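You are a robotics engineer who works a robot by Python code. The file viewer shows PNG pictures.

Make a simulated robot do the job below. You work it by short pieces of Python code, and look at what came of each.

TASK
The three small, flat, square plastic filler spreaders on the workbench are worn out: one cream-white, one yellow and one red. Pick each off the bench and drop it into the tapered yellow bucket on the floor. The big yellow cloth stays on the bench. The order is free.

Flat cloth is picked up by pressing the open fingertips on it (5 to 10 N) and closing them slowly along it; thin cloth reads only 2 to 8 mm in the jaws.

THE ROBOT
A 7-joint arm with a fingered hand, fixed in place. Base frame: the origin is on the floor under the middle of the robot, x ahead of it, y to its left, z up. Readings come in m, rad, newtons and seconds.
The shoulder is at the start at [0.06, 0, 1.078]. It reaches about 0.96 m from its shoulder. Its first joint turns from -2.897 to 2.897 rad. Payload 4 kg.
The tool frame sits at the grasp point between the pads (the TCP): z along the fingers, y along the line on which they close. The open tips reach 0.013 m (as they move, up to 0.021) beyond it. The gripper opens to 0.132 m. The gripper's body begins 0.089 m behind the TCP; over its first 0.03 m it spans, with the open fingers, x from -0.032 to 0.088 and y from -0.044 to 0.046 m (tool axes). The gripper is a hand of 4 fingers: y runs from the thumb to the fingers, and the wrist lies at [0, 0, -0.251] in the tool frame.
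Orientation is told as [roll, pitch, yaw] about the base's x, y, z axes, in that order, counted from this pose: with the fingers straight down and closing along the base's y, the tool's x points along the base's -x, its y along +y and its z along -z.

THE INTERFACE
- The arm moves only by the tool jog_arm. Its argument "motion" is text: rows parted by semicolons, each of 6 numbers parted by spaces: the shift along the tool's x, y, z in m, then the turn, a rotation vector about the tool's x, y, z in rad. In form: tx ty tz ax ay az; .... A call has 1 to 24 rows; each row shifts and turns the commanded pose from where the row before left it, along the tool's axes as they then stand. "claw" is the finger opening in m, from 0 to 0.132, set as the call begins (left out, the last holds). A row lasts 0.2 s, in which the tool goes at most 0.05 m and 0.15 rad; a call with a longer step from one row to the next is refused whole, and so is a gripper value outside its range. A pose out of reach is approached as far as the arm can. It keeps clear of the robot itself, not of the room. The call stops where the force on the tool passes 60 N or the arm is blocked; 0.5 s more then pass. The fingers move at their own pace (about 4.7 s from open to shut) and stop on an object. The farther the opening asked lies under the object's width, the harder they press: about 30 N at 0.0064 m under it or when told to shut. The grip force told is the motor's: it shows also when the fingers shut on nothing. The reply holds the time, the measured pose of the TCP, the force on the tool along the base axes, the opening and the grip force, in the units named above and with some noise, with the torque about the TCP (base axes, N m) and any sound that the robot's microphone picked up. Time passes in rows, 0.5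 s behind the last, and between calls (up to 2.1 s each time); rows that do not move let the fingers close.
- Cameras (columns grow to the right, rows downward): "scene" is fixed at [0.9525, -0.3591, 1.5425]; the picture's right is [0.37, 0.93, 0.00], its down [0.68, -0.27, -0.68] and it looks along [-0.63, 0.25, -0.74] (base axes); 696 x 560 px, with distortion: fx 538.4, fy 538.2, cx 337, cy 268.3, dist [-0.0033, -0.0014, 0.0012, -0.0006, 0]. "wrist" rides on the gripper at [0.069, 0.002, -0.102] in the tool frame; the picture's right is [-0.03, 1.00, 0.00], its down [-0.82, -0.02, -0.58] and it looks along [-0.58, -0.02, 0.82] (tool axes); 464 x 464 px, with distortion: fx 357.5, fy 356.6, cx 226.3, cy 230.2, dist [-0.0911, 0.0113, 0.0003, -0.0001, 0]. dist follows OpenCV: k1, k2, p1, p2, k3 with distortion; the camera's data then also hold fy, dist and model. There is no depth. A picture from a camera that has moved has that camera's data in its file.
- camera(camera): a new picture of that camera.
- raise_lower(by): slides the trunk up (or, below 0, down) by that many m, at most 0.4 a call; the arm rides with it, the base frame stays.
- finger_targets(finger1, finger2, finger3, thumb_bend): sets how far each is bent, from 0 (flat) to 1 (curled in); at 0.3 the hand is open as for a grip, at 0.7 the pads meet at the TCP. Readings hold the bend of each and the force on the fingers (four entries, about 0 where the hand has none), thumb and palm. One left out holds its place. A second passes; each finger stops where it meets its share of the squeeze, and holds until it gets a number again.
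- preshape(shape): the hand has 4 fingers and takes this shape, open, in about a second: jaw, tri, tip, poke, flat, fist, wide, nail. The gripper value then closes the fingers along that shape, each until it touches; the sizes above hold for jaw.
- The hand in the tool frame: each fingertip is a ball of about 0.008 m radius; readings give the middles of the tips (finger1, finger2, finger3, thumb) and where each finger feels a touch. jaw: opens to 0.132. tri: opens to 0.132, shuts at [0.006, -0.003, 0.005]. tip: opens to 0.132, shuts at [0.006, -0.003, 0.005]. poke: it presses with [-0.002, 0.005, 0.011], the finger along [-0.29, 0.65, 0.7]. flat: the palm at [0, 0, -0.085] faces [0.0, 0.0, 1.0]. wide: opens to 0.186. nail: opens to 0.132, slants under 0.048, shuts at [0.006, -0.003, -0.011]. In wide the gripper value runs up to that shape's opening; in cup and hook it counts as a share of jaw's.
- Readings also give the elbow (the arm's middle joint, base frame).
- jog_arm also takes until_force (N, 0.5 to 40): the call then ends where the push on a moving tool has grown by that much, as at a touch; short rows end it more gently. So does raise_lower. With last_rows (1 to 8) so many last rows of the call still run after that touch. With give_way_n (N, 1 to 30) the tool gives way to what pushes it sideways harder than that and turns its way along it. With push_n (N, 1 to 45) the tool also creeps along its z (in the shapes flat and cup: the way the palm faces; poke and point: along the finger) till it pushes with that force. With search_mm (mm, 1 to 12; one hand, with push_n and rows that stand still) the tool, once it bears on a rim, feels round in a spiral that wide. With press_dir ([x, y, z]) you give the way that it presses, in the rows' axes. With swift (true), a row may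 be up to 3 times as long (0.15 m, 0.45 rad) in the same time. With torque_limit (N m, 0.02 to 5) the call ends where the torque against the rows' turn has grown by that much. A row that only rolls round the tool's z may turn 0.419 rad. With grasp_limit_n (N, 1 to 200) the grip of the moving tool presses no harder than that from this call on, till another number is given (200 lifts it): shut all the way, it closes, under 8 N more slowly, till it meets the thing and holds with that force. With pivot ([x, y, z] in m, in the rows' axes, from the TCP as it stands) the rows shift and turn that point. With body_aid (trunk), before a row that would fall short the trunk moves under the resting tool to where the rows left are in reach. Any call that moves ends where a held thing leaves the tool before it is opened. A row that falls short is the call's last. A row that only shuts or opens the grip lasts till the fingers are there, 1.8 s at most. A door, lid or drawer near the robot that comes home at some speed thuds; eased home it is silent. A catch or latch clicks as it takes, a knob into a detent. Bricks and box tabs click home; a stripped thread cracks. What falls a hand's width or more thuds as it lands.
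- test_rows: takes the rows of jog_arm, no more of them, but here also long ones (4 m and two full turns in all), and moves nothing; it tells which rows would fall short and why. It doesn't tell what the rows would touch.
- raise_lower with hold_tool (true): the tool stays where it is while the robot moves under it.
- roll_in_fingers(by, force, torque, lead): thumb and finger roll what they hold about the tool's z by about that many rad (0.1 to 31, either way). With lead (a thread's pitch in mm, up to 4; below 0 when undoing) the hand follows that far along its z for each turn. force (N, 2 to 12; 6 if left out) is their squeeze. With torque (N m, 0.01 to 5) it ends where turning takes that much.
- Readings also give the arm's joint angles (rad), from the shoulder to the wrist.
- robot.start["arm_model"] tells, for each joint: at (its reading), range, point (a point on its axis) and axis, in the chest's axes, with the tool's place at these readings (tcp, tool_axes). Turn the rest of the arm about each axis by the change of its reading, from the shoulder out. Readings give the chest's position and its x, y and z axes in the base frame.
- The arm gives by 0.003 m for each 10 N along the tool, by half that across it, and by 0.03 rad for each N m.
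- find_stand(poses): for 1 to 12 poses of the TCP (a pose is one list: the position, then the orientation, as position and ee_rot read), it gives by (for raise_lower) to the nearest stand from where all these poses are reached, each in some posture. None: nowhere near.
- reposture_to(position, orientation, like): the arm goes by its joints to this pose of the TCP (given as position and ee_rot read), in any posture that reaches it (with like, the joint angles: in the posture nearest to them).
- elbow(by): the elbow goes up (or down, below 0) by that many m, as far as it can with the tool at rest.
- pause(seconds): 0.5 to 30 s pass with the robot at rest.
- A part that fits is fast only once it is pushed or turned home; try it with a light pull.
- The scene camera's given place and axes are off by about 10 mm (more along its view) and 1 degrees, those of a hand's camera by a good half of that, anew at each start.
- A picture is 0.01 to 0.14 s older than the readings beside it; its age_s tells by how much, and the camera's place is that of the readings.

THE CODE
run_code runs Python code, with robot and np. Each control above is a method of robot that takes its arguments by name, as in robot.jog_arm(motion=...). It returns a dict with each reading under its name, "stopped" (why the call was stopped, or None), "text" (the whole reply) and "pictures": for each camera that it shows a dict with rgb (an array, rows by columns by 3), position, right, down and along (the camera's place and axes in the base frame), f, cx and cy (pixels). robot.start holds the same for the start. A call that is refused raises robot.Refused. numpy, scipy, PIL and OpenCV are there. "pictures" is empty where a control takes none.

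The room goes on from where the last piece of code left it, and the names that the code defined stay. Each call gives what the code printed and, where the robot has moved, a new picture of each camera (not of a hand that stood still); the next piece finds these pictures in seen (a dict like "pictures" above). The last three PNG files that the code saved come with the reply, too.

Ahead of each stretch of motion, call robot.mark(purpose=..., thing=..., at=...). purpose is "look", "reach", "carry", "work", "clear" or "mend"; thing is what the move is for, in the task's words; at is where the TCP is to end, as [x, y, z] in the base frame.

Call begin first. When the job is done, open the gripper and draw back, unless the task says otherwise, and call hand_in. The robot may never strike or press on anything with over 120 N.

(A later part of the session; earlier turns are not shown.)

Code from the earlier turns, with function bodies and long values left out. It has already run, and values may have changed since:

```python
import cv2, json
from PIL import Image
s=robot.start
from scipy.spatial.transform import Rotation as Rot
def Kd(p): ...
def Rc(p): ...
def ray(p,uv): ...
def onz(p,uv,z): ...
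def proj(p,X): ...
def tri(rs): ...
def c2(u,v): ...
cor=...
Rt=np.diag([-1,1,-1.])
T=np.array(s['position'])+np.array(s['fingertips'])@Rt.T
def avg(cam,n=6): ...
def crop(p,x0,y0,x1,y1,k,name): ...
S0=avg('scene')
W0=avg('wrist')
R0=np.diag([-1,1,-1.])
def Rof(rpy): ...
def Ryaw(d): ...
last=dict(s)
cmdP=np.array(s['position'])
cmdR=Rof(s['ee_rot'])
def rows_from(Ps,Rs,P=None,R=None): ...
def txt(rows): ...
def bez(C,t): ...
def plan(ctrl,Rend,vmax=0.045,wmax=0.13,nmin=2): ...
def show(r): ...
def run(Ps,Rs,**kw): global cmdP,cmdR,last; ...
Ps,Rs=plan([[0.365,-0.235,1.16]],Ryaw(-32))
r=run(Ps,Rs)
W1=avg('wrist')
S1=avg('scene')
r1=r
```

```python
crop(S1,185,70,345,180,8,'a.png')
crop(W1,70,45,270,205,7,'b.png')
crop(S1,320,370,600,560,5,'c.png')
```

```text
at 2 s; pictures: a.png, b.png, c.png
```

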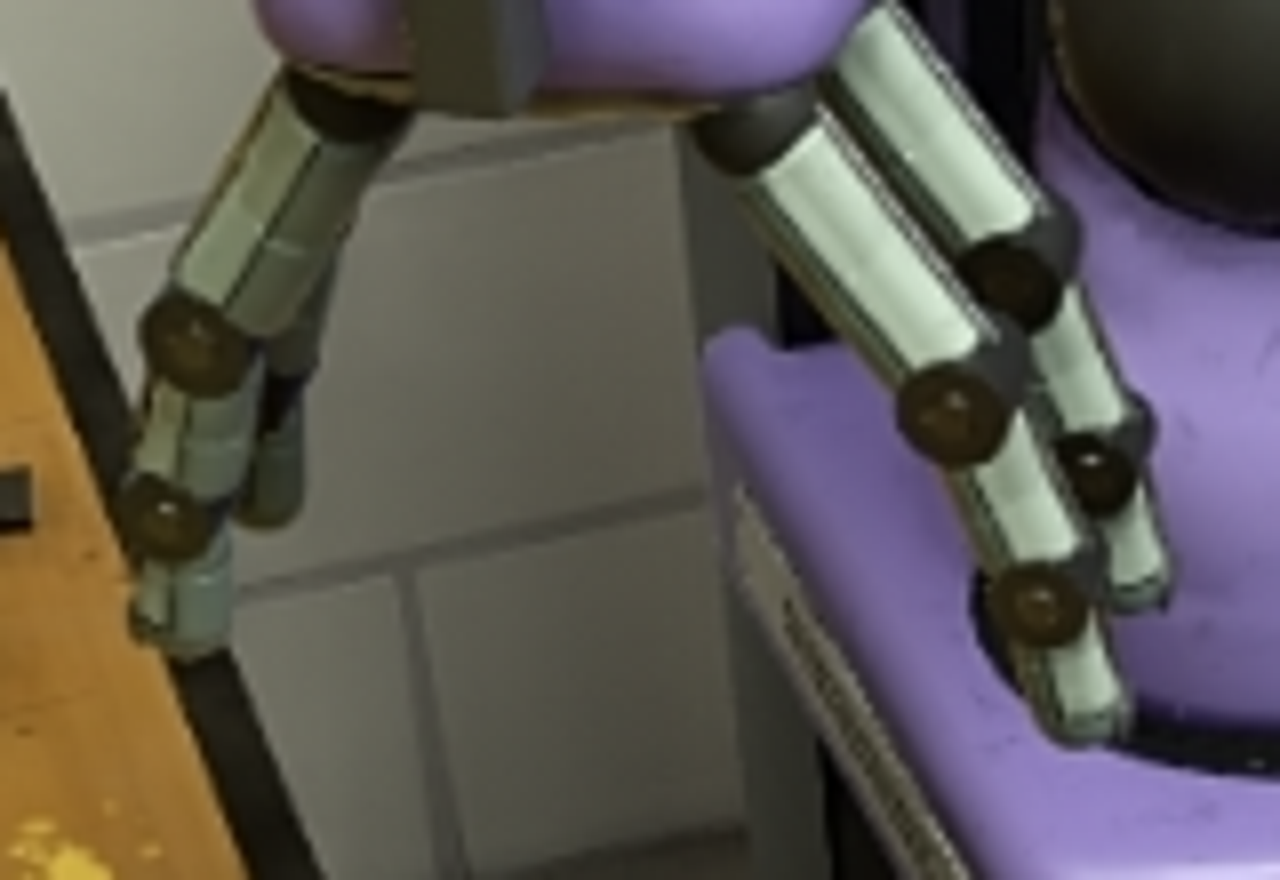

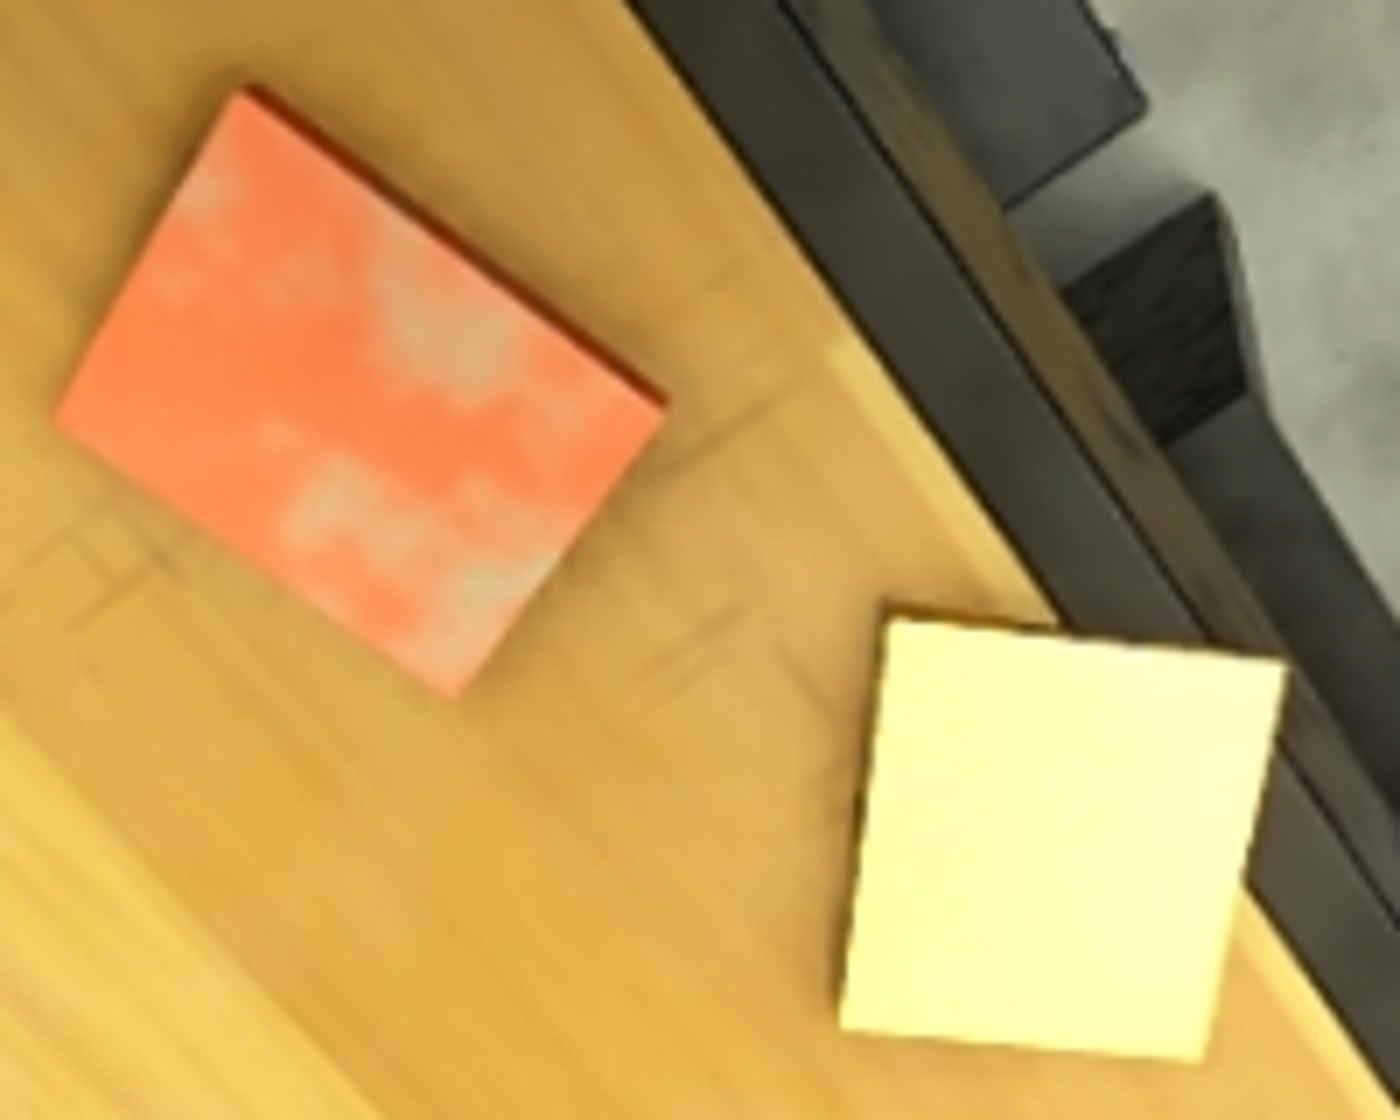

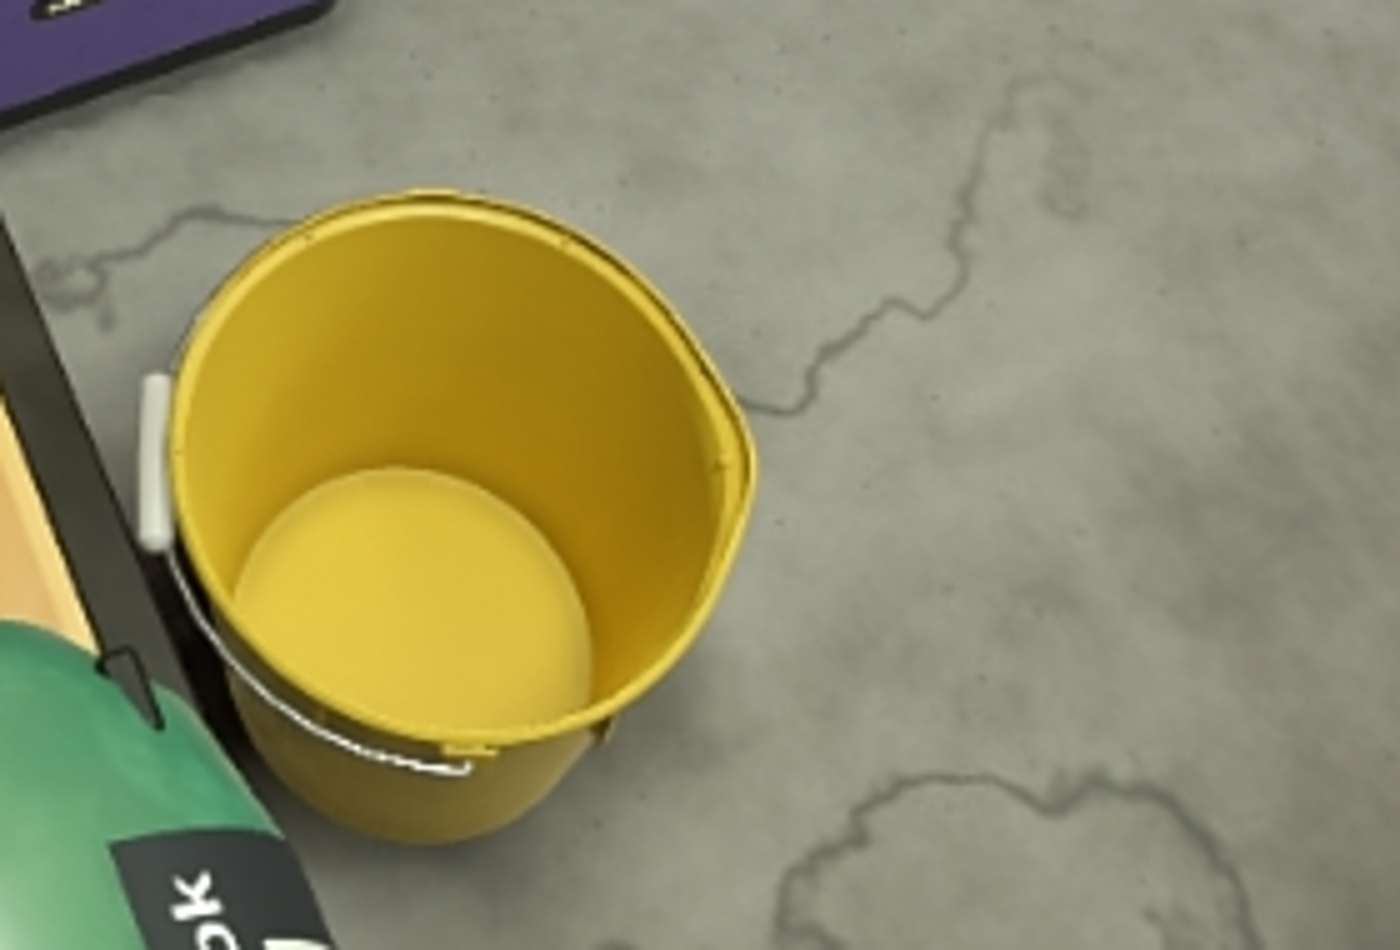

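```python
from scipy.optimize import least_squares
def cc(x0,y0,k): return lambda u,v:(x0+(u+.5)/k-.5,y0+(v+.5)/k-.5)
w3=cc(0,0,3);w2=cc(0,0,2);wb=cc(70,45,7);sa=cc(175,240,9);sc=cc(215,400,7);sb=cc(440,0,7);s1=cc(185,70,8);s5=cc(320,370,5)
cams={'S':S0,'W0':W0,'W1':W1}
obs={ # name:(kind,{cam:uv})
'r0':('thick',{'S':sa(365,140),'W1':wb(240,92)}),'r1':('thick',{'S':sa(556,357),'W1':wb(667,415)}),
'r2':('thin',{'S':sa(270,537),'W1':wb(453,702)}),'r3':('thin',{'S':sa(84,313),'W1':wb(52,418)}),
'y0':('thick',{'S':sa(668,509),'W1':wb(889,618)}),'y1':('thick',{'S':sa(467,810),'W1':wb(840,1028)}),
'y2':('thin',{'S':sa(802,946),'W1':wb(1201,1063)}),'y3':('thin',{'S':sa(982,628),'W1':wb(1286,662)}),
'w0':('thick',{'S':sc(283,110),'W1':w3(776,819)}),'w1':('thick',{'S':sc(215,477),'W1':w3(789,927)}),
'w2':('thin',{'S':sc(560,514),'W1':w3(912,903)}),'w3':('thin',{'S':sc(604,146),'W1':w3(908,795)}),
'k0':('bench',{'S':sa(433,120),'W1':w3(333,115)}),'k1':('bench',{'S':c2(469,654),'W1':w3(786,738)}),
'k2':('bench',{'S':c2(208,704),'W1':w3(604,800)}),'k3':('bench',{'S':sc(129,698),'W1':w3(776,960)}),
'k4':('bench',{'S':c2(24,1144),'W1':w3(619,1006)}),'cl':('bench',{'S':c2(145,1042),'W1':w3(661,965)}),
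'spin':('free',{'S':sc(373,385),'W1':w3(921,1172)}),
'hand':('free',{'S':s5(156,540),'W1':w3(836,110),'W0':w2(288,48)}),
'bb':('floor',{'S':s5(410,642),'W0':w2(413,45),'W1':w3(948,25)}),
}
tipobs=[(s,[sb(818,750),sb(940,845),sb(262,1008),sb(155,903)]),(r1,[s1(1132,575),s1(1080,705),s1(188,618),s1(268,490)])]
def adj(p,x):
    q=dict(p);R=Rc(p);q['position']=np.array(p['position'])+R@x[:3];R=R@Rot.from_rotvec(x[3:6]).as_matrix()
    q['right'],q['down'],q['along']=R.T;return q
def tipsW(r): return np.array(r['position'])+np.array(r['fingertips'])@Rof(r['ee_rot']).T
hfix=None
def BA():
    global X,pts,H,xs,xw
    names=list(obs)
    P0=[tri([ray(cams[c],u) for c,u in obs[n][1].items()])[0] for n in names]
    def res(x):
        C={c:adj(p,x[:6] if c=='S' else x[6:12]) for c,p in cams.items()};o=[]
        o+=list(x[:3]/[.01,.01,.015])+list(x[3:6]/.015)+list(x[6:9]/.005)+list(x[9:12]/.008)
        if hfix: o.append((x[12]-hfix)/.001)
        for i,n in enumerate(names):
            P=x[15+3*i:18+3*i];k=obs[n][0]
            for c,u in obs[n][1].items(): o+=list((proj(C[c],P)[0]-u)/(0.5 if k not in('free','floor') else 1.2))
            if k=='bench':o.append((P[2]-x[12])/.0004)
            if k=='thick':o.append((P[2]-x[12]-x[13])/.0004)
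            if k=='thin':o.append((P[2]-x[12]-x[14])/.0004)
            if k=='floor':o.append((P[2]-.008)/.005)
        for rr,us in tipobs: o+=list((proj(C['S'],tipsW(rr))-np.array(us)).ravel()/1.5)
        return np.array(o)
    f=least_squares(res,np.r_[np.zeros(12),.9,.005,.001,np.ravel(P0)],x_scale=.01);X=f.x
    sd=np.sqrt(np.diag(np.linalg.inv(f.jac.T@f.jac)))
    xs,xw,H=X[:6],X[6:12],X[12];pts={n:X[15+3*i:18+3*i] for i,n in enumerate(names)}
    print('rms',np.sqrt(np.mean(f.fun**2)),'\nxs',xs,'\nxw',xw,sd[6:12],'\nH,thick,thin',X[12:15],sd[12:15])
    for i,n in enumerate(names): print(n,pts[n],sd[15+3*i:18+3*i],P0[i])
    for k in 'ryw':
        P=np.array([pts[k+str(i)] for i in range(4)]);e=np.roll(P,-1,0)-P
        print(k,P.mean(0),np.linalg.norm(e[:,:2],axis=1),np.degrees(np.arctan2(e[:,1],e[:,0])))
BA()
```

```text
rms 0.3431254821013953 
xs [-0.0027 -0.002  -0.0069  0.0127 -0.0104  0.004 ] 
xw [-0.005   0.0017 -0.0059  0.0028 -0.0072 -0.0047] [0.0021 0.0039 0.0017 0.0032 0.004  0.0039] 
H,thick,thin [0.8983 0.0089 0.0019] [0.003  0.0006 0.0006]
r0 [ 0.282  -0.3278  0.9072] [0.0034 0.0016 0.003 ] [ 0.2902 -0.3215  0.8935]
r1 [ 0.3489 -0.3074  0.9071] [0.0032 0.0014 0.003 ] [ 0.3578 -0.3014  0.8943]
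r2 [ 0.3657 -0.3645  0.9003] [0.0031 0.0016 0.0031] [ 0.3749 -0.3581  0.8892]
r3 [ 0.2987 -0.3848  0.9001] [0.0034 0.0017 0.003 ] [ 0.3074 -0.3787  0.887 ]
y0 [ 0.3909 -0.2986  0.9071] [0.003  0.0014 0.003 ] [ 0.4003 -0.2923  0.8951]
y1 [ 0.4424 -0.3461  0.9072] [0.0028 0.0015 0.003 ] [ 0.452  -0.3399  0.8972]
y2 [ 0.4838 -0.302   0.9002] [0.0027 0.0015 0.0031] [ 0.4939 -0.2958  0.8906]
y3 [ 0.4314 -0.2542  0.9002] [0.0028 0.0014 0.0031] [ 0.4412 -0.2479  0.8888]
w0 [ 0.5926 -0.3436  0.9071] [0.0024 0.0016 0.003 ] [ 0.6024 -0.3375  0.8993]
w1 [ 0.6562 -0.3734  0.9072] [0.0023 0.0018 0.003 ] [ 0.6656 -0.3672  0.9012]
w2 [ 0.6816 -0.3188  0.9002] [0.0022 0.0018 0.003 ] [ 0.6913 -0.3127  0.8943]
w3 [ 0.6182 -0.2894  0.9001] [0.0023 0.0017 0.003 ] [ 0.6283 -0.2833  0.893 ]
k0 [ 0.2721 -0.3136  0.8983] [0.0034 0.0015 0.003 ] [ 0.28   -0.3075  0.8836]
k1 [ 0.5616 -0.3195  0.8982] [0.0024 0.0016 0.0031] [ 0.5716 -0.3134  0.89  ]
k2 [ 0.5474 -0.4063  0.8982] [0.0026 0.0017 0.0031] [ 0.5569 -0.4     0.8899]
k3 [ 0.6837 -0.3965  0.8981] [0.0024 0.0019 0.003 ] [ 0.6928 -0.3902  0.8917]
k4 [ 0.6691 -0.4848  0.8983] [0.0026 0.0021 0.003 ] [ 0.6778 -0.478   0.8923]
cl [ 0.6529 -0.4467  0.8985] [0.0025 0.0019 0.003 ] [ 0.662  -0.4401  0.893 ]
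spin [ 0.7046 -0.3467  1.0218] [0.0024 0.002  0.0029] [ 0.7128 -0.3413  1.0171]
hand [ 0.4609 -0.1491  0.2285] [0.0037 0.0032 0.0079] [ 0.4731 -0.1376  0.202 ]
bb [ 0.4828 -0.0006  0.0064] [0.0042 0.0039 0.0046] [ 0.497   0.0163 -0.0339]
r [ 0.3238 -0.3461  0.9037] [0.07   0.0595 0.07   0.0595] [  16.9088  -73.556  -163.1091  106.3852]
y [ 0.4371 -0.3002  0.9037] [0.0701 0.0605 0.071  0.06  ] [ -42.6927   46.7797  137.6698 -132.3896]
w [ 0.6372 -0.3313  0.9036] [0.0702 0.0602 0.0699 0.0599] [ -25.0933   65.0631  155.1734 -115.2731]
at 2 s; pictures: none, as the robot has not moved
```

```python
def grasp_of(k,d=0.017):
    P=np.array([pts[k+str(i)] for i in range(4)])[:,:2]
    a=(P[1]-P[0])+(P[2]-P[3]);a/=np.linalg.norm(a)
    m=(P[0]+P[1])/2;b=(P[2]+P[3])/2-m;b/=np.linalg.norm(b)
    return m+d*b,np.degrees(np.arctan2(a[1],a[0]))-90
g,yaw=grasp_of('r');print(g,yaw)
Rg=Ryaw(yaw)
T=np.r_[g,H+0.075]-Rg@np.array([0.012,0,0])
robot.mark(purpose='reach',thing='red filler spreader',at=T.tolist())
r=robot.preshape(shape='tip');print(r['fingertips'],r['width'])
Ps,Rs=plan([T+[0,0.01,0.09],T],Rg)
print(len(Ps),robot.test_rows(motion=txt(rows_from(Ps,Rs)))['text'])
r=run(Ps,Rs,claw=0.088);show(r);r2=r
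W2=avg('wrist');S2=avg('scene')
crop(W2,0,0,464,464,3,'a.png');crop(S2,120,130,320,330,6,'b.png')
```

```text
[ 0.3202 -0.3339] -73.10014609033065
[[0.0184, 0.0746, 0.0046], [-0.0183, 0.0732, 0.0048], [-0.0176, -0.074, 0.0049], [0.018, -0.0737, 0.0052]] 0.132
8 every row is in reach
fingertips at the last pose, as now bent (base frame): [[0.389, -0.306, 0.969], [0.399, -0.34, 0.969], [0.258, -0.383, 0.969], [0.247, -0.349, 0.969]]
stopped None
clock 5.3
position [0.324, -0.3463, 0.9756]
ee_rot [0.003, -0.001, -1.276]
wrist_force [-0.8, 0.5, -0.8]
moment [-0.04, -0.01, -0.01]
width 0.0877
grip_force 0.1
shape tip
finger forces [0.0, 0.1, 0.0, 0.0, 0.1, 0.0]
fingertips [[0.0175, 0.0519, 0.005], [-0.0183, 0.0521, 0.0054], [-0.0176, -0.0524, 0.0057], [0.0184, -0.0527, 0.0051]]
joint angles [0.564, 0.374, -0.436, 1.936, 0.206, 0.876, -1.403]
elbow [0.1901, -0.1023, 1.4131]
at 5 s; pictures: scene, wrist, a.png, b.png
```

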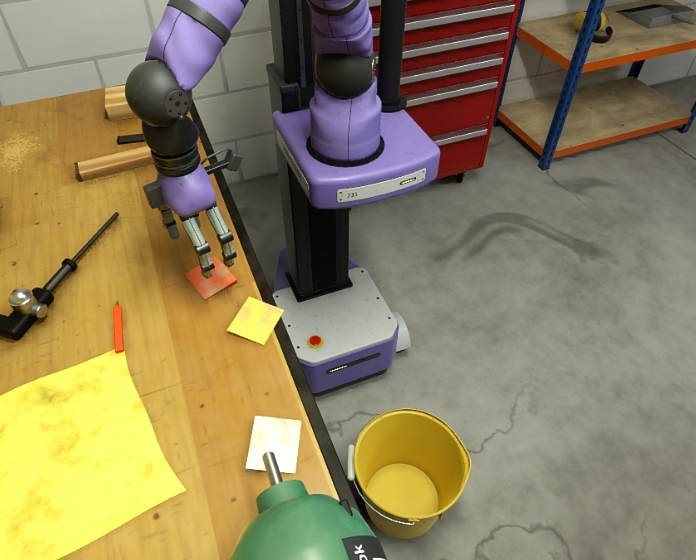

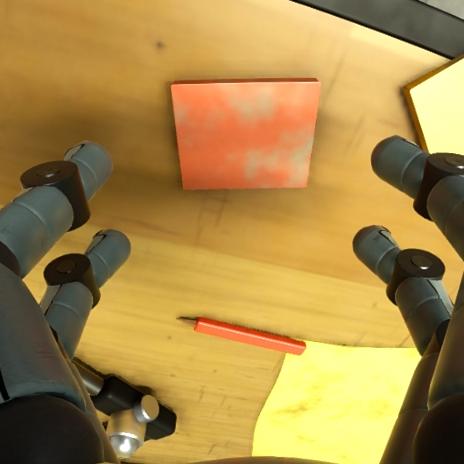

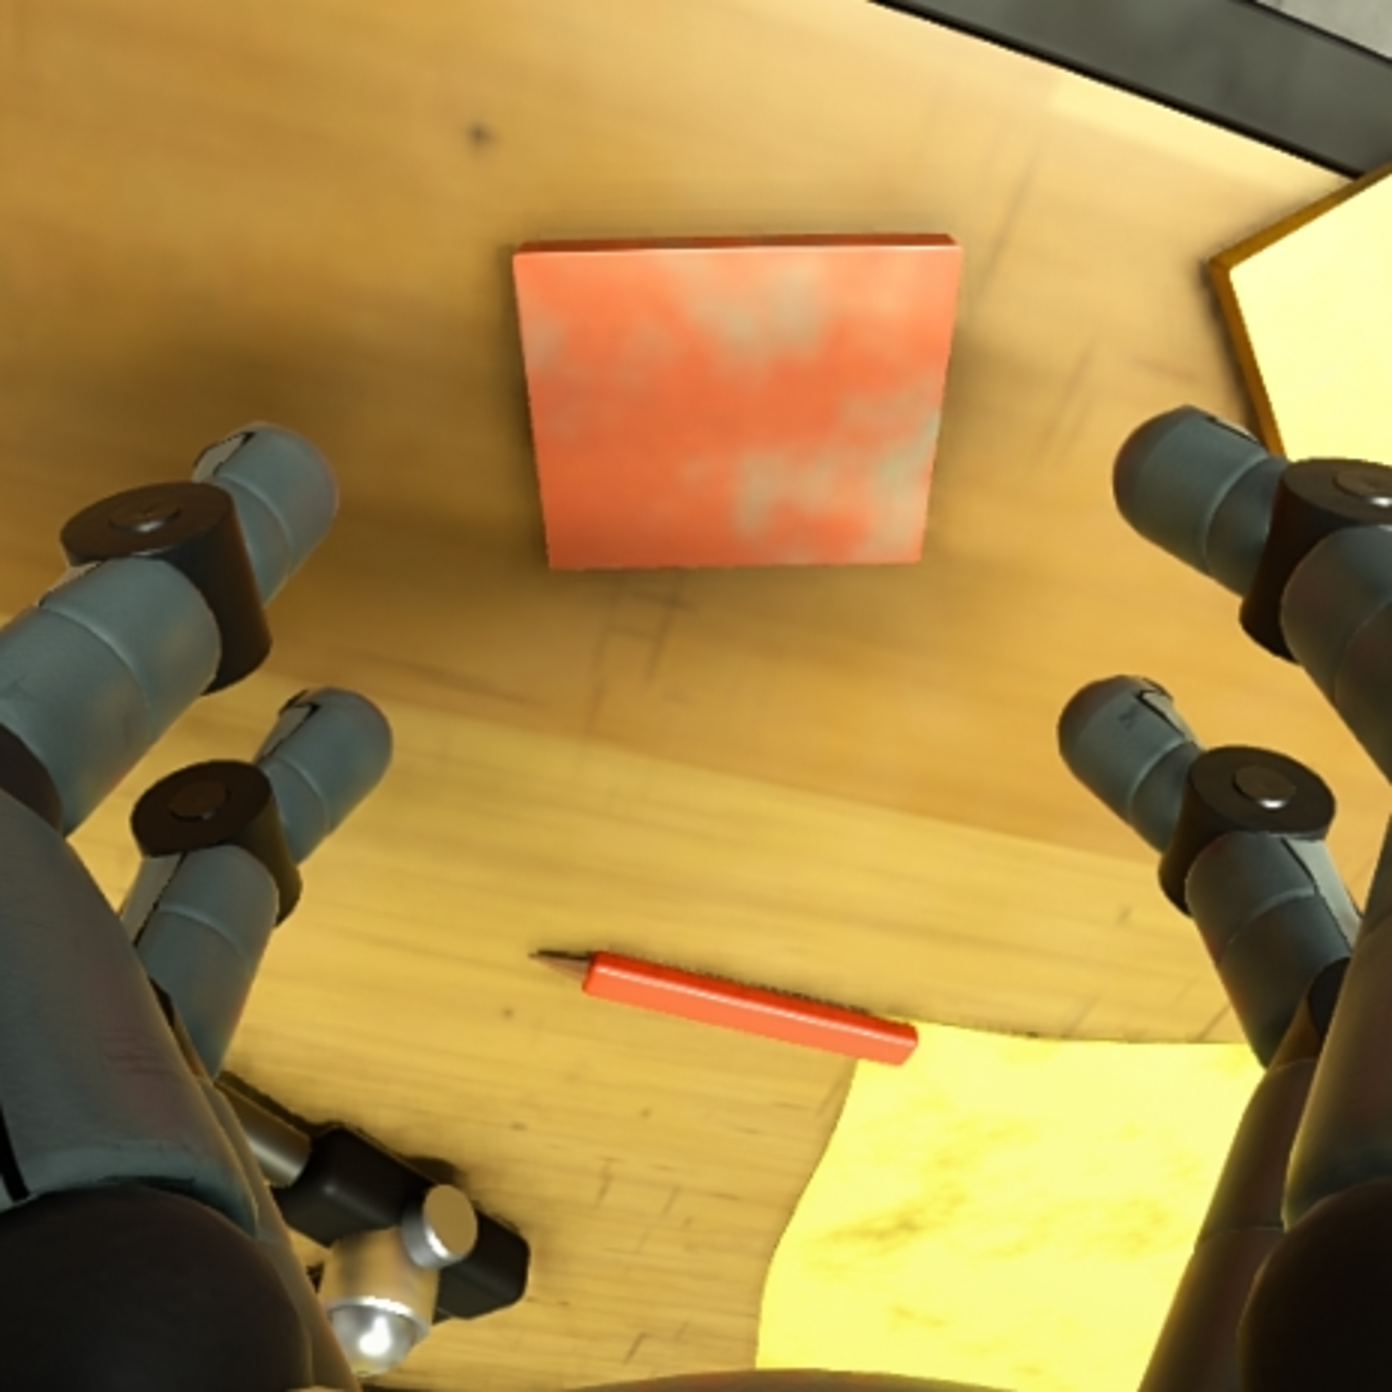

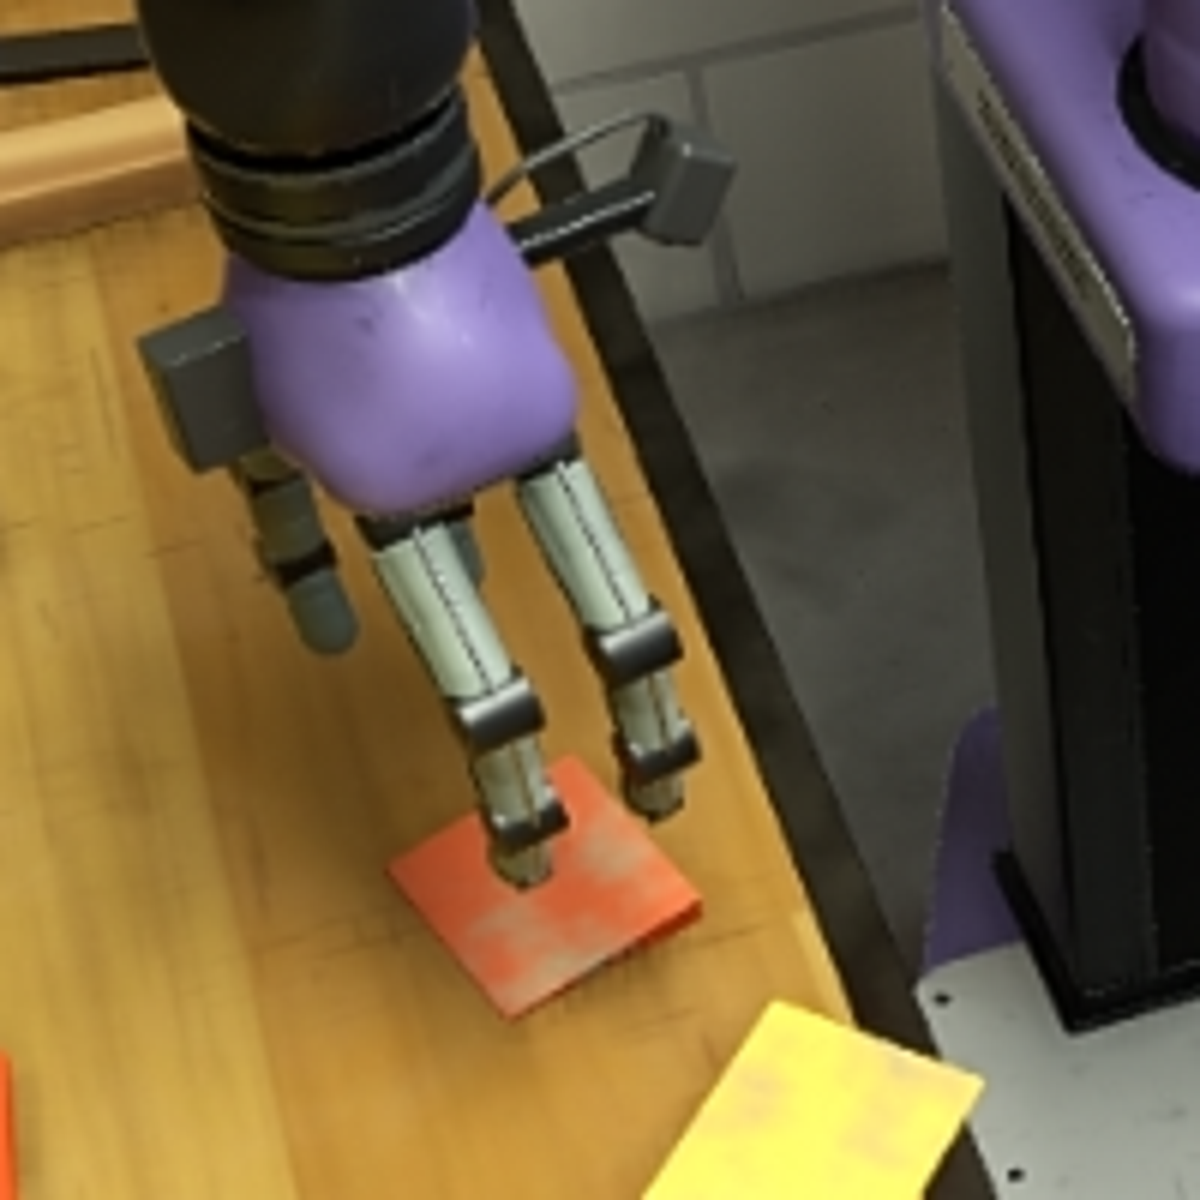

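```python
cams['W2']=W2
for n,u in {'r0':(513,254),'r1':(962,246),'r2':(920,562),'r3':(549,569),'k0':(479,134),'y0':(1229,270)}.items(): obs[n][1]['W2']=w3(*u)
s2=cc(120,130,6)
BA()
print('tips in wrist',(proj(adj(W2,xw),tipsW(r2))+.5)*3,(proj(W2,tipsW(r2))+.5)*3)
print('tips in scene',(proj(adj(S0,xs),tipsW(r2))-[120,130]+.5)*6)
for u in((523,241),(949,234),(1211,262)): print(onz(adj(W2,xw),w3(*u),H))
print(tipsW(r2),cmdP)
```

```text
rms 0.36305539512943996 
xs [-0.0033 -0.0036 -0.0064  0.0106 -0.0093  0.004 ] 
xw [-0.0032  0.0047 -0.0045  0.0032 -0.0086 -0.0044] [0.0012 0.0018 0.0012 0.002  0.0032 0.0036] 
H,thick,thin [0.9011 0.0089 0.002 ] [0.0017 0.0006 0.0006]
r0 [ 0.2852 -0.3275  0.91  ] [0.0009 0.001  0.0016] [ 0.2898 -0.3236  0.8941]
r1 [ 0.3517 -0.3076  0.9099] [0.0009 0.001  0.0016] [ 0.3583 -0.3032  0.895 ]
r2 [ 0.3688 -0.364   0.9033] [0.001  0.0011 0.0016] [ 0.3754 -0.3599  0.8913]
r3 [ 0.3019 -0.3844  0.9031] [0.001  0.0012 0.0017] [ 0.3076 -0.3806  0.8897]
y0 [ 0.3938 -0.2985  0.9101] [0.001  0.001  0.0016] [ 0.4013 -0.2939  0.8966]
y1 [ 0.4448 -0.3459  0.9101] [0.0012 0.0012 0.0016] [ 0.452  -0.3399  0.8972]
y2 [ 0.486  -0.3021  0.9032] [0.0012 0.0013 0.0016] [ 0.4939 -0.2958  0.8906]
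y3 [ 0.4339 -0.2545  0.9032] [0.001  0.0011 0.0016] [ 0.4412 -0.2479  0.8888]
w0 [ 0.594  -0.3434  0.9099] [0.0013 0.0015 0.0016] [ 0.6024 -0.3375  0.8993]
w1 [ 0.6572 -0.3731  0.9101] [0.0014 0.0017 0.0016] [ 0.6656 -0.3672  0.9012]
w2 [ 0.6825 -0.3189  0.9031] [0.0014 0.0018 0.0016] [ 0.6913 -0.3127  0.8943]
w3 [ 0.6195 -0.2896  0.9031] [0.0013 0.0016 0.0016] [ 0.6283 -0.2833  0.893 ]
k0 [ 0.2757 -0.3132  0.9011] [0.0009 0.001  0.0018] [ 0.2797 -0.3093  0.8837]
k1 [ 0.5632 -0.3195  0.9011] [0.0013 0.0015 0.0017] [ 0.5716 -0.3134  0.89  ]
k2 [ 0.549  -0.4058  0.9011] [0.0014 0.0015 0.0018] [ 0.5569 -0.4     0.8899]
k3 [ 0.6845 -0.3962  0.901 ] [0.0015 0.0018 0.0018] [ 0.6928 -0.3902  0.8917]
k4 [ 0.67   -0.4841  0.9012] [0.0017 0.0019 0.0018] [ 0.6778 -0.478   0.8923]
cl [ 0.6539 -0.4462  0.9013] [0.0016 0.0018 0.0018] [ 0.662  -0.4401  0.893 ]
spin [ 0.7051 -0.3466  1.024 ] [0.0019 0.002  0.0021] [ 0.7128 -0.3413  1.0171]
hand [ 0.4635 -0.1493  0.2301] [0.0023 0.003  0.0077] [ 0.4731 -0.1376  0.202 ]
bb [ 0.4855 -0.0009  0.0067] [0.003  0.0036 0.0046] [ 0.497   0.0163 -0.0339]
r [ 0.3269 -0.3459  0.9066] [0.0694 0.059  0.07   0.0593] [  16.7008  -73.1296 -163.0661  106.3107]
y [ 0.4396 -0.3002  0.9066] [0.0696 0.0601 0.0705 0.0595] [ -42.9148   46.7698  137.6002 -132.3437]
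w [ 0.6383 -0.3313  0.9065] [0.0698 0.0599 0.0695 0.0595] [ -25.161    65.0325  155.1233 -115.2986]
tips in wrist [[1190.5025  473.1127]
 [1126.76    724.2809]
 [ 337.3153  731.0919]
 [ 269.0439  482.8847]] [[1171.0557  502.0973]
 [1106.7406  756.6684]
 [ 292.2516  767.0421]
 [ 213.2135  515.7887]]
tips in scene [[655.7121 789.2849]
 [529.4742 856.4951]
 [338.2922 630.2068]
 [459.7464 570.2886]]
[ 0.2855 -0.3273  0.9011]
[ 0.3514 -0.3077  0.9011]
[ 0.3951 -0.299   0.9011]
[[ 0.3686 -0.3145  0.9707]
 [ 0.3792 -0.3487  0.9704]
 [ 0.279  -0.3784  0.9698]
 [ 0.2682 -0.344   0.9703]] [ 0.3237 -0.3454  0.9733]
at 5 s; pictures: none, as the robot has not moved
```

```python
g,yaw=grasp_of('r',0.027);Rg=Ryaw(yaw)
robot.mark(purpose='reach',thing='red filler spreader',at=[g[0],g[1],H+0.013])
r=run(*plan([np.r_[g,H+0.05],np.r_[g,H+0.021]],Rg,vmax=0.025));print(r['position'],r['wrist_force'])
r=run([np.r_[g,H+0.021-0.002*i] for i in range(1,8)],[Rg]*7,until_force=3);show(r)
```

```text
[0.3276, -0.3421, 0.9231] [0.6, 0.2, -0.3]
stopped stopped in row 6: the force on the tool changed by as much as was asked; the commanded pose now lies on the row's line, as far along as the tool got
clock 8.1
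position [0.3268, -0.3408, 0.9144]
ee_rot [0.001, -0.001, -1.274]
wrist_force [-0.5, 0.1, 0.9]
moment [-0.04, 0.1, -0.01]
width 0.0877
grip_force 0.1
shape tip
finger forces [0.1, 0.0, 1.1, 0.1, 0.1, 0.0]
fingertips [[0.0175, 0.0519, 0.005], [-0.0183, 0.0521, 0.0054], [-0.0187, -0.0537, 0.0058], [0.0184, -0.0527, 0.0051]]
joint angles [0.599, 0.473, -0.387, 2.002, 0.269, 0.714, -1.447]
elbow [0.2168, -0.1222, 1.3906]
at 8 s; pictures: scene, wrist
```

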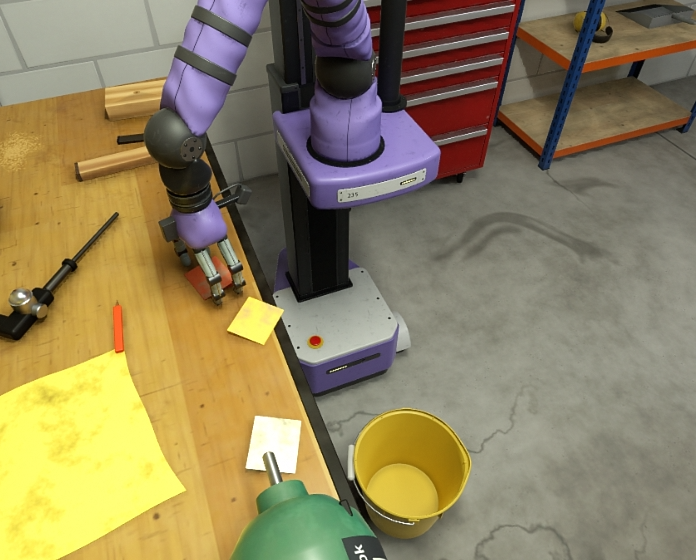

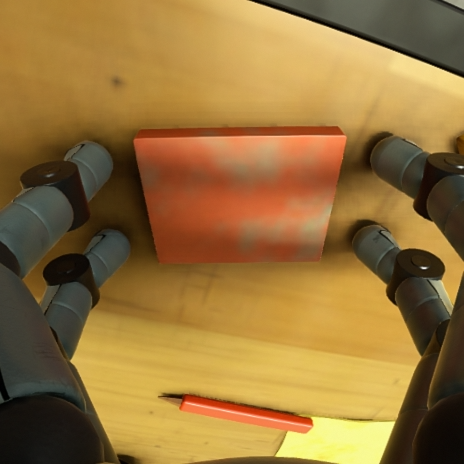

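```python
robot.mark(purpose='reach',thing='red filler spreader',at=cmdP.tolist())
r=run([cmdP]*6,[cmdR]*6,claw=0.055,grasp_limit_n=10,push_n=2);show(r)
crop(avg('wrist',2),0,0,464,464,2,'a.png')
```

```text
stopped None
clock 10.2
position [0.327, -0.3428, 0.9161]
ee_rot [0.003, -0.003, -1.274]
wrist_force [0.4, 0.7, 4.3]
moment [-0.03, -0.04, 0.01]
width 0.0621
grip_force 10.0
shape tip
finger forces [8.1, 8.5, 10.6, 0.1, 6.6, 0.1]
fingertips [[0.018, 0.0373, 0.0049], [-0.0185, 0.0332, 0.0052], [-0.0181, -0.0363, 0.0046], [0.018, -0.0431, 0.0049]]
joint angles [0.599, 0.471, -0.386, 2.0, 0.269, 0.716, -1.447]
elbow [0.2162, -0.1231, 1.3918]
at 10 s; pictures: scene, wrist, a.png
```

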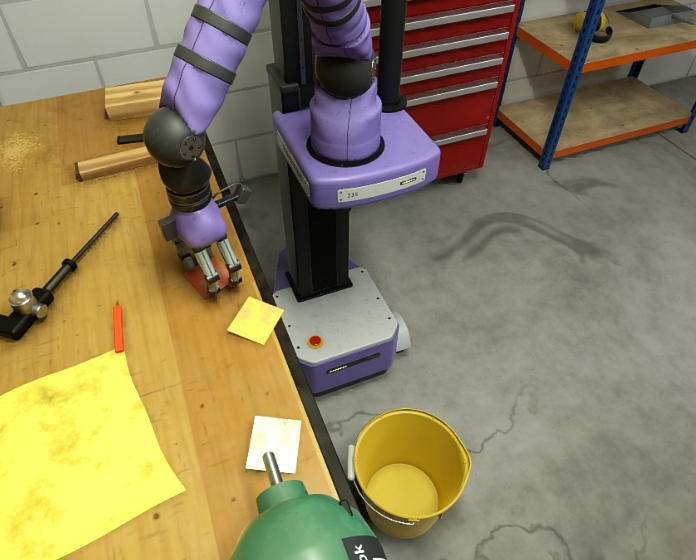

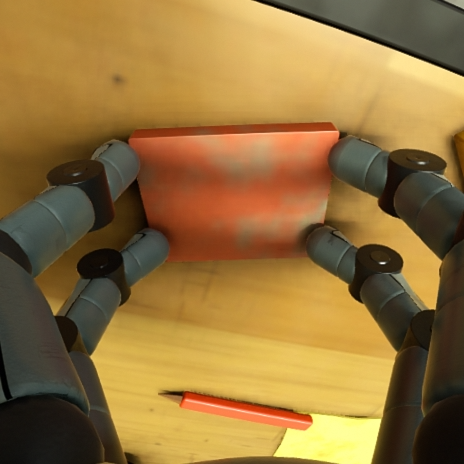

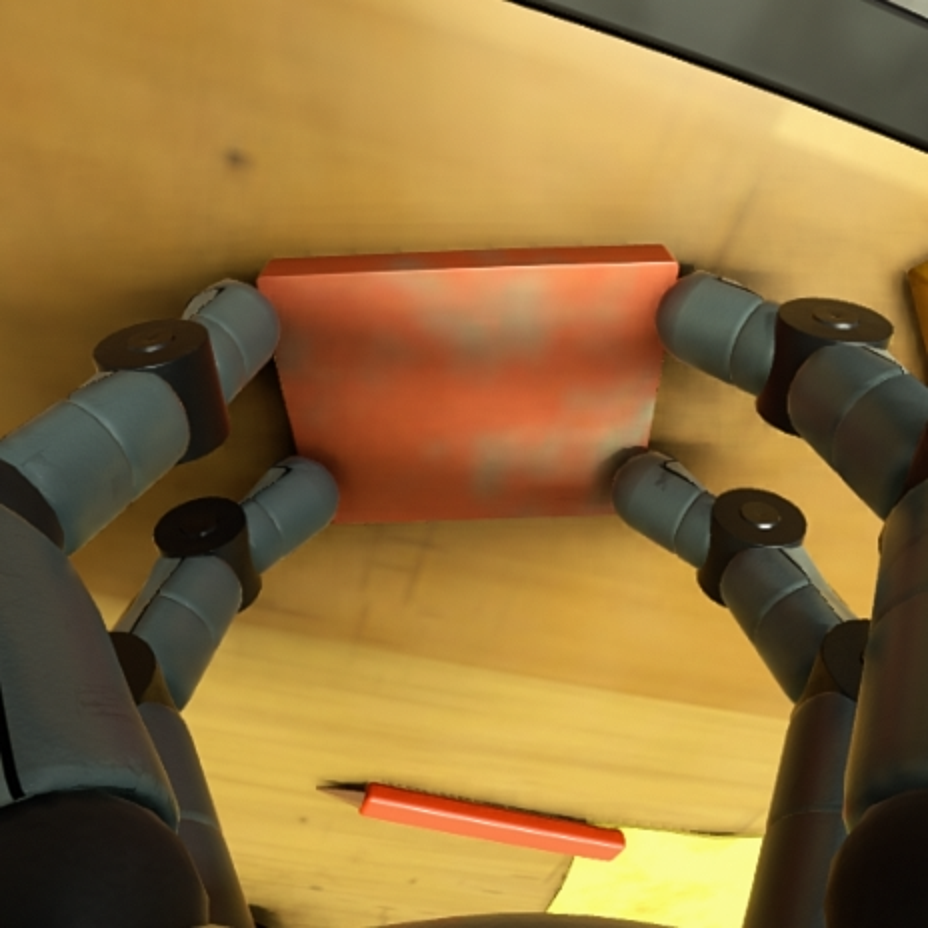

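```python
P=cmdP.copy()
robot.mark(purpose='carry',thing='red filler spreader',at=(P+[0,0,0.03]).tolist())
r=run([P+[0,0,z] for z in(0.003,0.008,0.015,0.023,0.03)],[cmdR]*5);show(r);print(r['text'])
W3=avg('wrist',3);r3=r
crop(W3,0,0,464,464,2,'a.png');crop(avg('scene',3),150,200,290,330,8,'b.png')
```

```text
stopped None
clock 11.5
position [0.3265, -0.3416, 0.9449]
ee_rot [0.003, -0.001, -1.274]
wrist_force [-0.3, -0.2, -0.7]
moment [0.01, 0.02, -0.03]
width 0.0622
grip_force 10.1
shape tip
finger forces [7.8, 7.6, 10.2, 0.0, 6.3, 0.0]
fingertips [[0.018, 0.0373, 0.0049], [-0.0185, 0.0332, 0.0052], [-0.0178, -0.0362, 0.0045], [0.018, -0.0431, 0.0049]]
joint angles [0.579, 0.414, -0.407, 1.976, 0.23, 0.794, -1.414]
elbow [0.2057, -0.1117, 1.4042]
clock: 11.5
position: [0.3265, -0.3416, 0.9449]
ee_rot: [0.003, -0.001, -1.274]
wrist_force: [-0.3, -0.2, -0.7]
moment: [0.01, 0.02, -0.03]
width: 0.0622
grip_force: 10.1
shape: tip
bend: [0.52, 0.55, 0.53, 0.49]
finger forces: [7.8, 7.6, 10.2, 0.0, 6.3, 0.0]
fingertips: [[0.018, 0.0373, 0.0049], [-0.0185, 0.0332, 0.0052], [-0.0178, -0.0362, 0.0045], [0.018, -0.0431, 0.0049]]
touch: [[0.0191, 0.0337, 0.0078], [-0.0212, 0.0325, 0.0124], [-0.0156, -0.0374, 0.0139], [0.0193, -0.0369, 0.0085]]
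joint angles: [0.579, 0.414, -0.407, 1.976, 0.23, 0.794, -1.414]
elbow: [0.2057, -0.1117, 1.4042]
joints allow a turn about the tool's z of: [5.236, -2.793]
trunk travel left (down, up): [-0.524, 0.066]
chest position: [0.0001, 0.0002, 1.0792]
chest axes: [[1.0, -0.0002, -0.0001], [0.0002, 1.0, 0.0], [0.0001, 0.0, 1.0]]
at 12 s; pictures: scene, wrist, a.png, b.png
```

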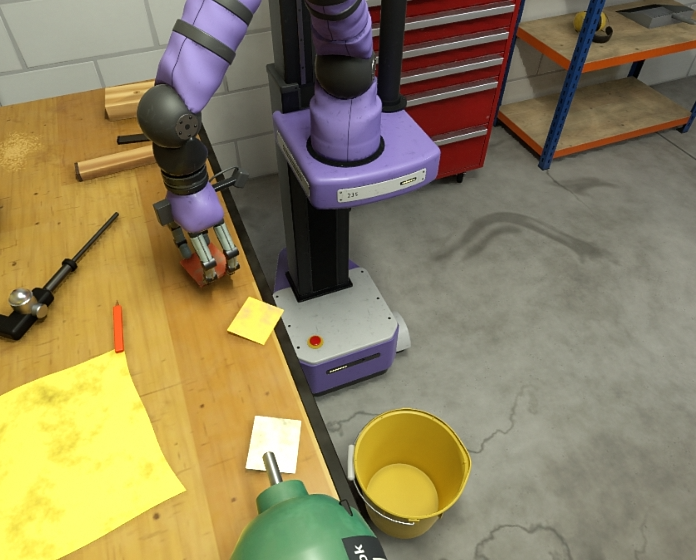

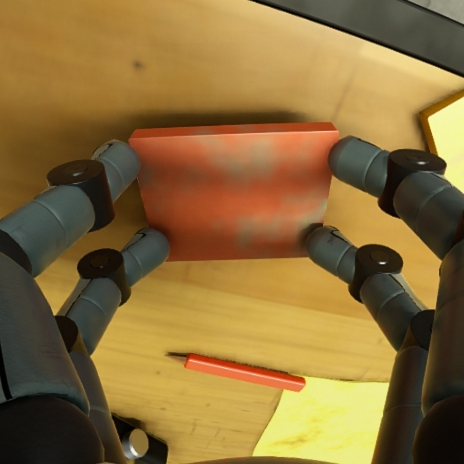

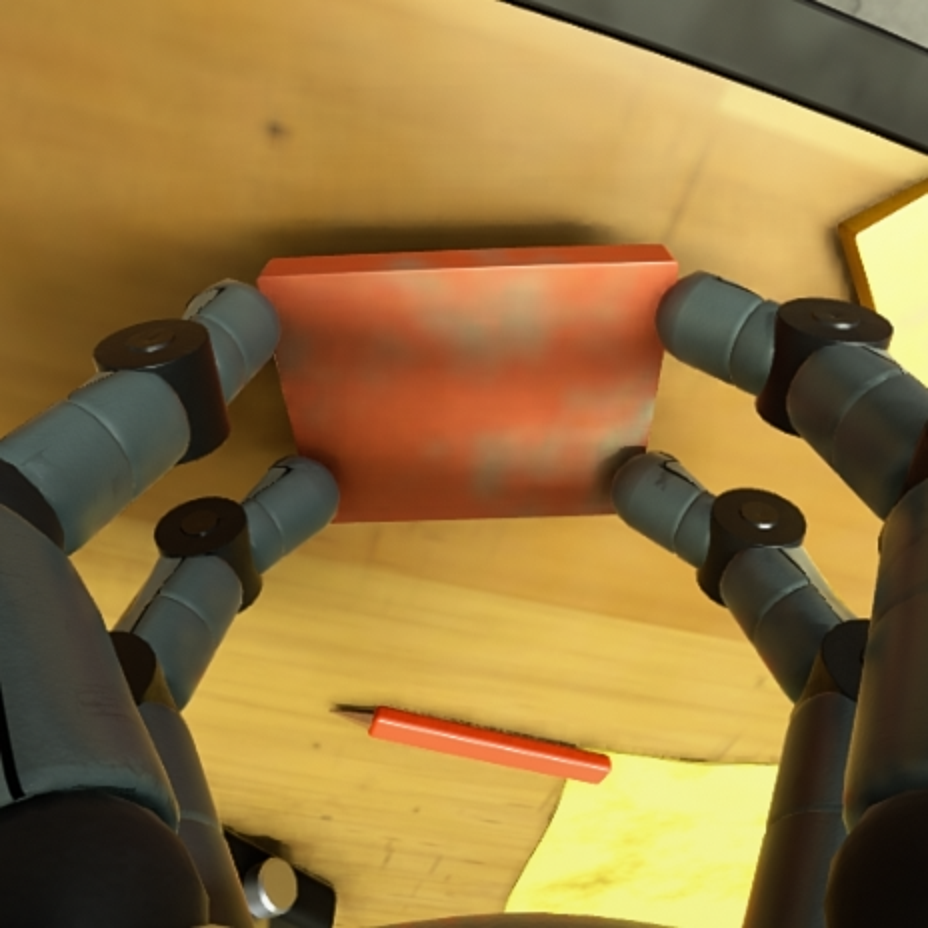

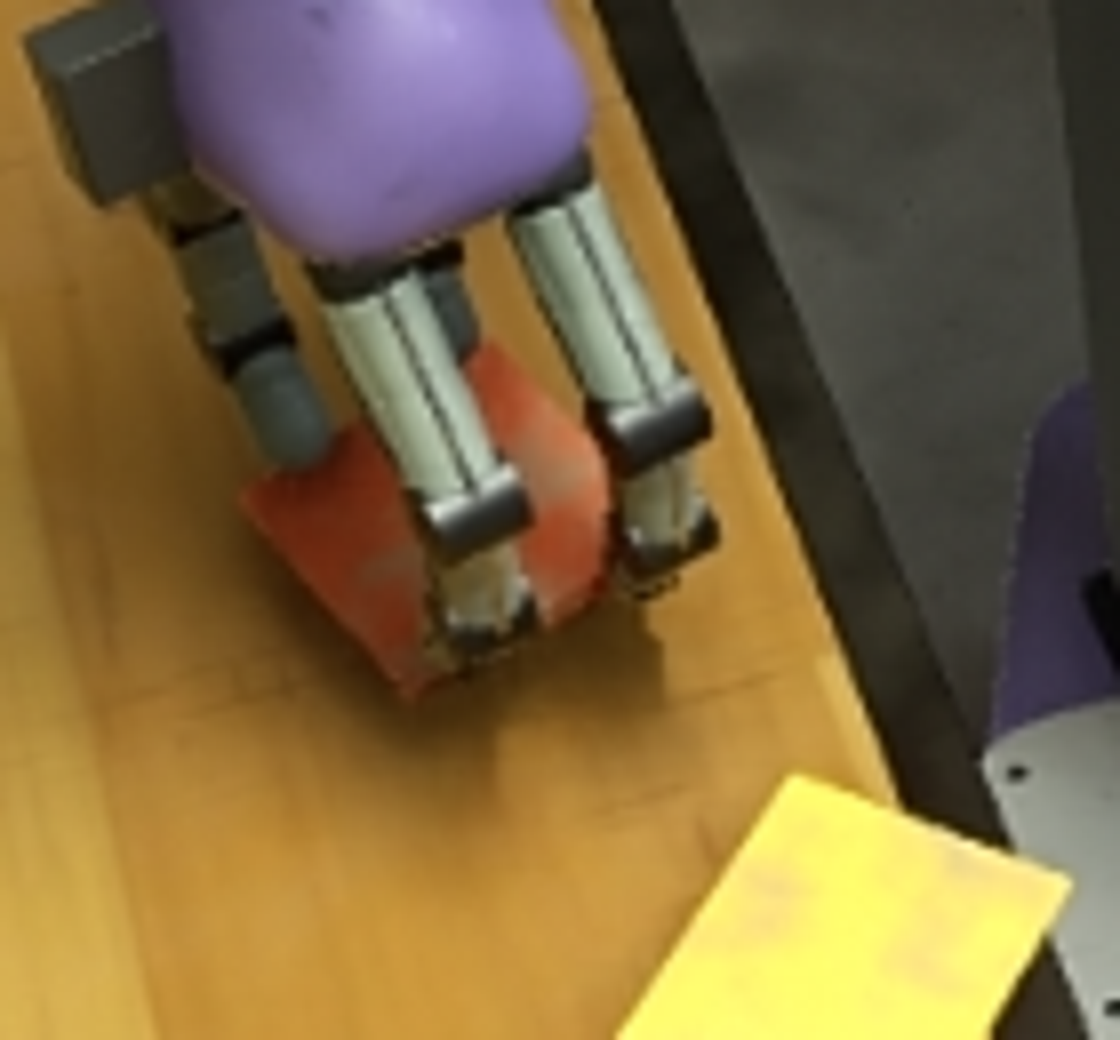

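```python
SA=adj(S0,xs);WA0=adj(W0,xw);WA1=adj(W1,xw)
rim=[(SA,s5(*u)) for u in[(175,450),(200,325),(300,228),(430,197),(570,232),(200,565),(300,692),(400,735),(560,730),(660,665)]]+\
    [(WA0,w2(*u)) for u in[(295,60),(318,125),(370,165),(420,171),(465,152)]]+[(WA1,w3(*u)) for u in[(843,50),(870,140),(930,192),(1000,205),(1070,180)]]
f=least_squares(lambda x:[np.linalg.norm(onz(p,u,x[2])[:2]-x[:2])-x[3] for p,u in rim],[.485,0,.27,.14]);print(f.x,np.abs(f.fun).max())
B=f.x
D=np.array([B[0],B[1],B[2]+0.09])
Rd=Rot.from_euler('y',8,degrees=True).as_matrix()@Ryaw(-73)
print(Rd[:,2])
Ps,Rs=plan([cmdP+[0.02,0.05,0.07],[0.47,0.02,1.05],[B[0],B[1],0.85],D],Rd,vmax=0.047)
print(np.array(Ps));print(len(Ps),robot.test_rows(motion=txt(rows_from(Ps,Rs)))['text'])
```

```text
[0.4843 0.0006 0.2527 0.1388] 0.0026257445704598037
[-0.1392  0.     -0.9903]
[[ 0.3319 -0.3306  0.9584]
 [ 0.3438 -0.3008  0.9749]
 [ 0.3601 -0.2605  0.9867]
 [ 0.3772 -0.219   0.991 ]
 [ 0.3947 -0.1775  0.9876]
 [ 0.412  -0.1376  0.9756]
 [ 0.4281 -0.1015  0.9539]
 [ 0.442  -0.0716  0.9232]
 [ 0.4531 -0.0488  0.886 ]
 [ 0.4616 -0.0323  0.8448]
 [ 0.468  -0.0207  0.8016]
 [ 0.4727 -0.0128  0.7574]
 [ 0.4762 -0.0074  0.7127]
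 [ 0.4788 -0.0039  0.6678]
 [ 0.4807 -0.0016  0.6227]
 [ 0.4821 -0.0003  0.5776]
 [ 0.483   0.0004  0.5324]
 [ 0.4836  0.0007  0.4873]
 [ 0.484   0.0007  0.4421]
 [ 0.4842  0.0007  0.3969]
 [ 0.4843  0.0006  0.3608]
 [ 0.4843  0.0006  0.3427]]
22 every row is in reach
fingertips at the last pose, as now bent (base frame): [[0.512, 0.03, 0.332], [0.518, -0.006, 0.331], [0.453, -0.026, 0.341], [0.436, 0.006, 0.343]]
at 12 s; pictures: scene, wrist
```

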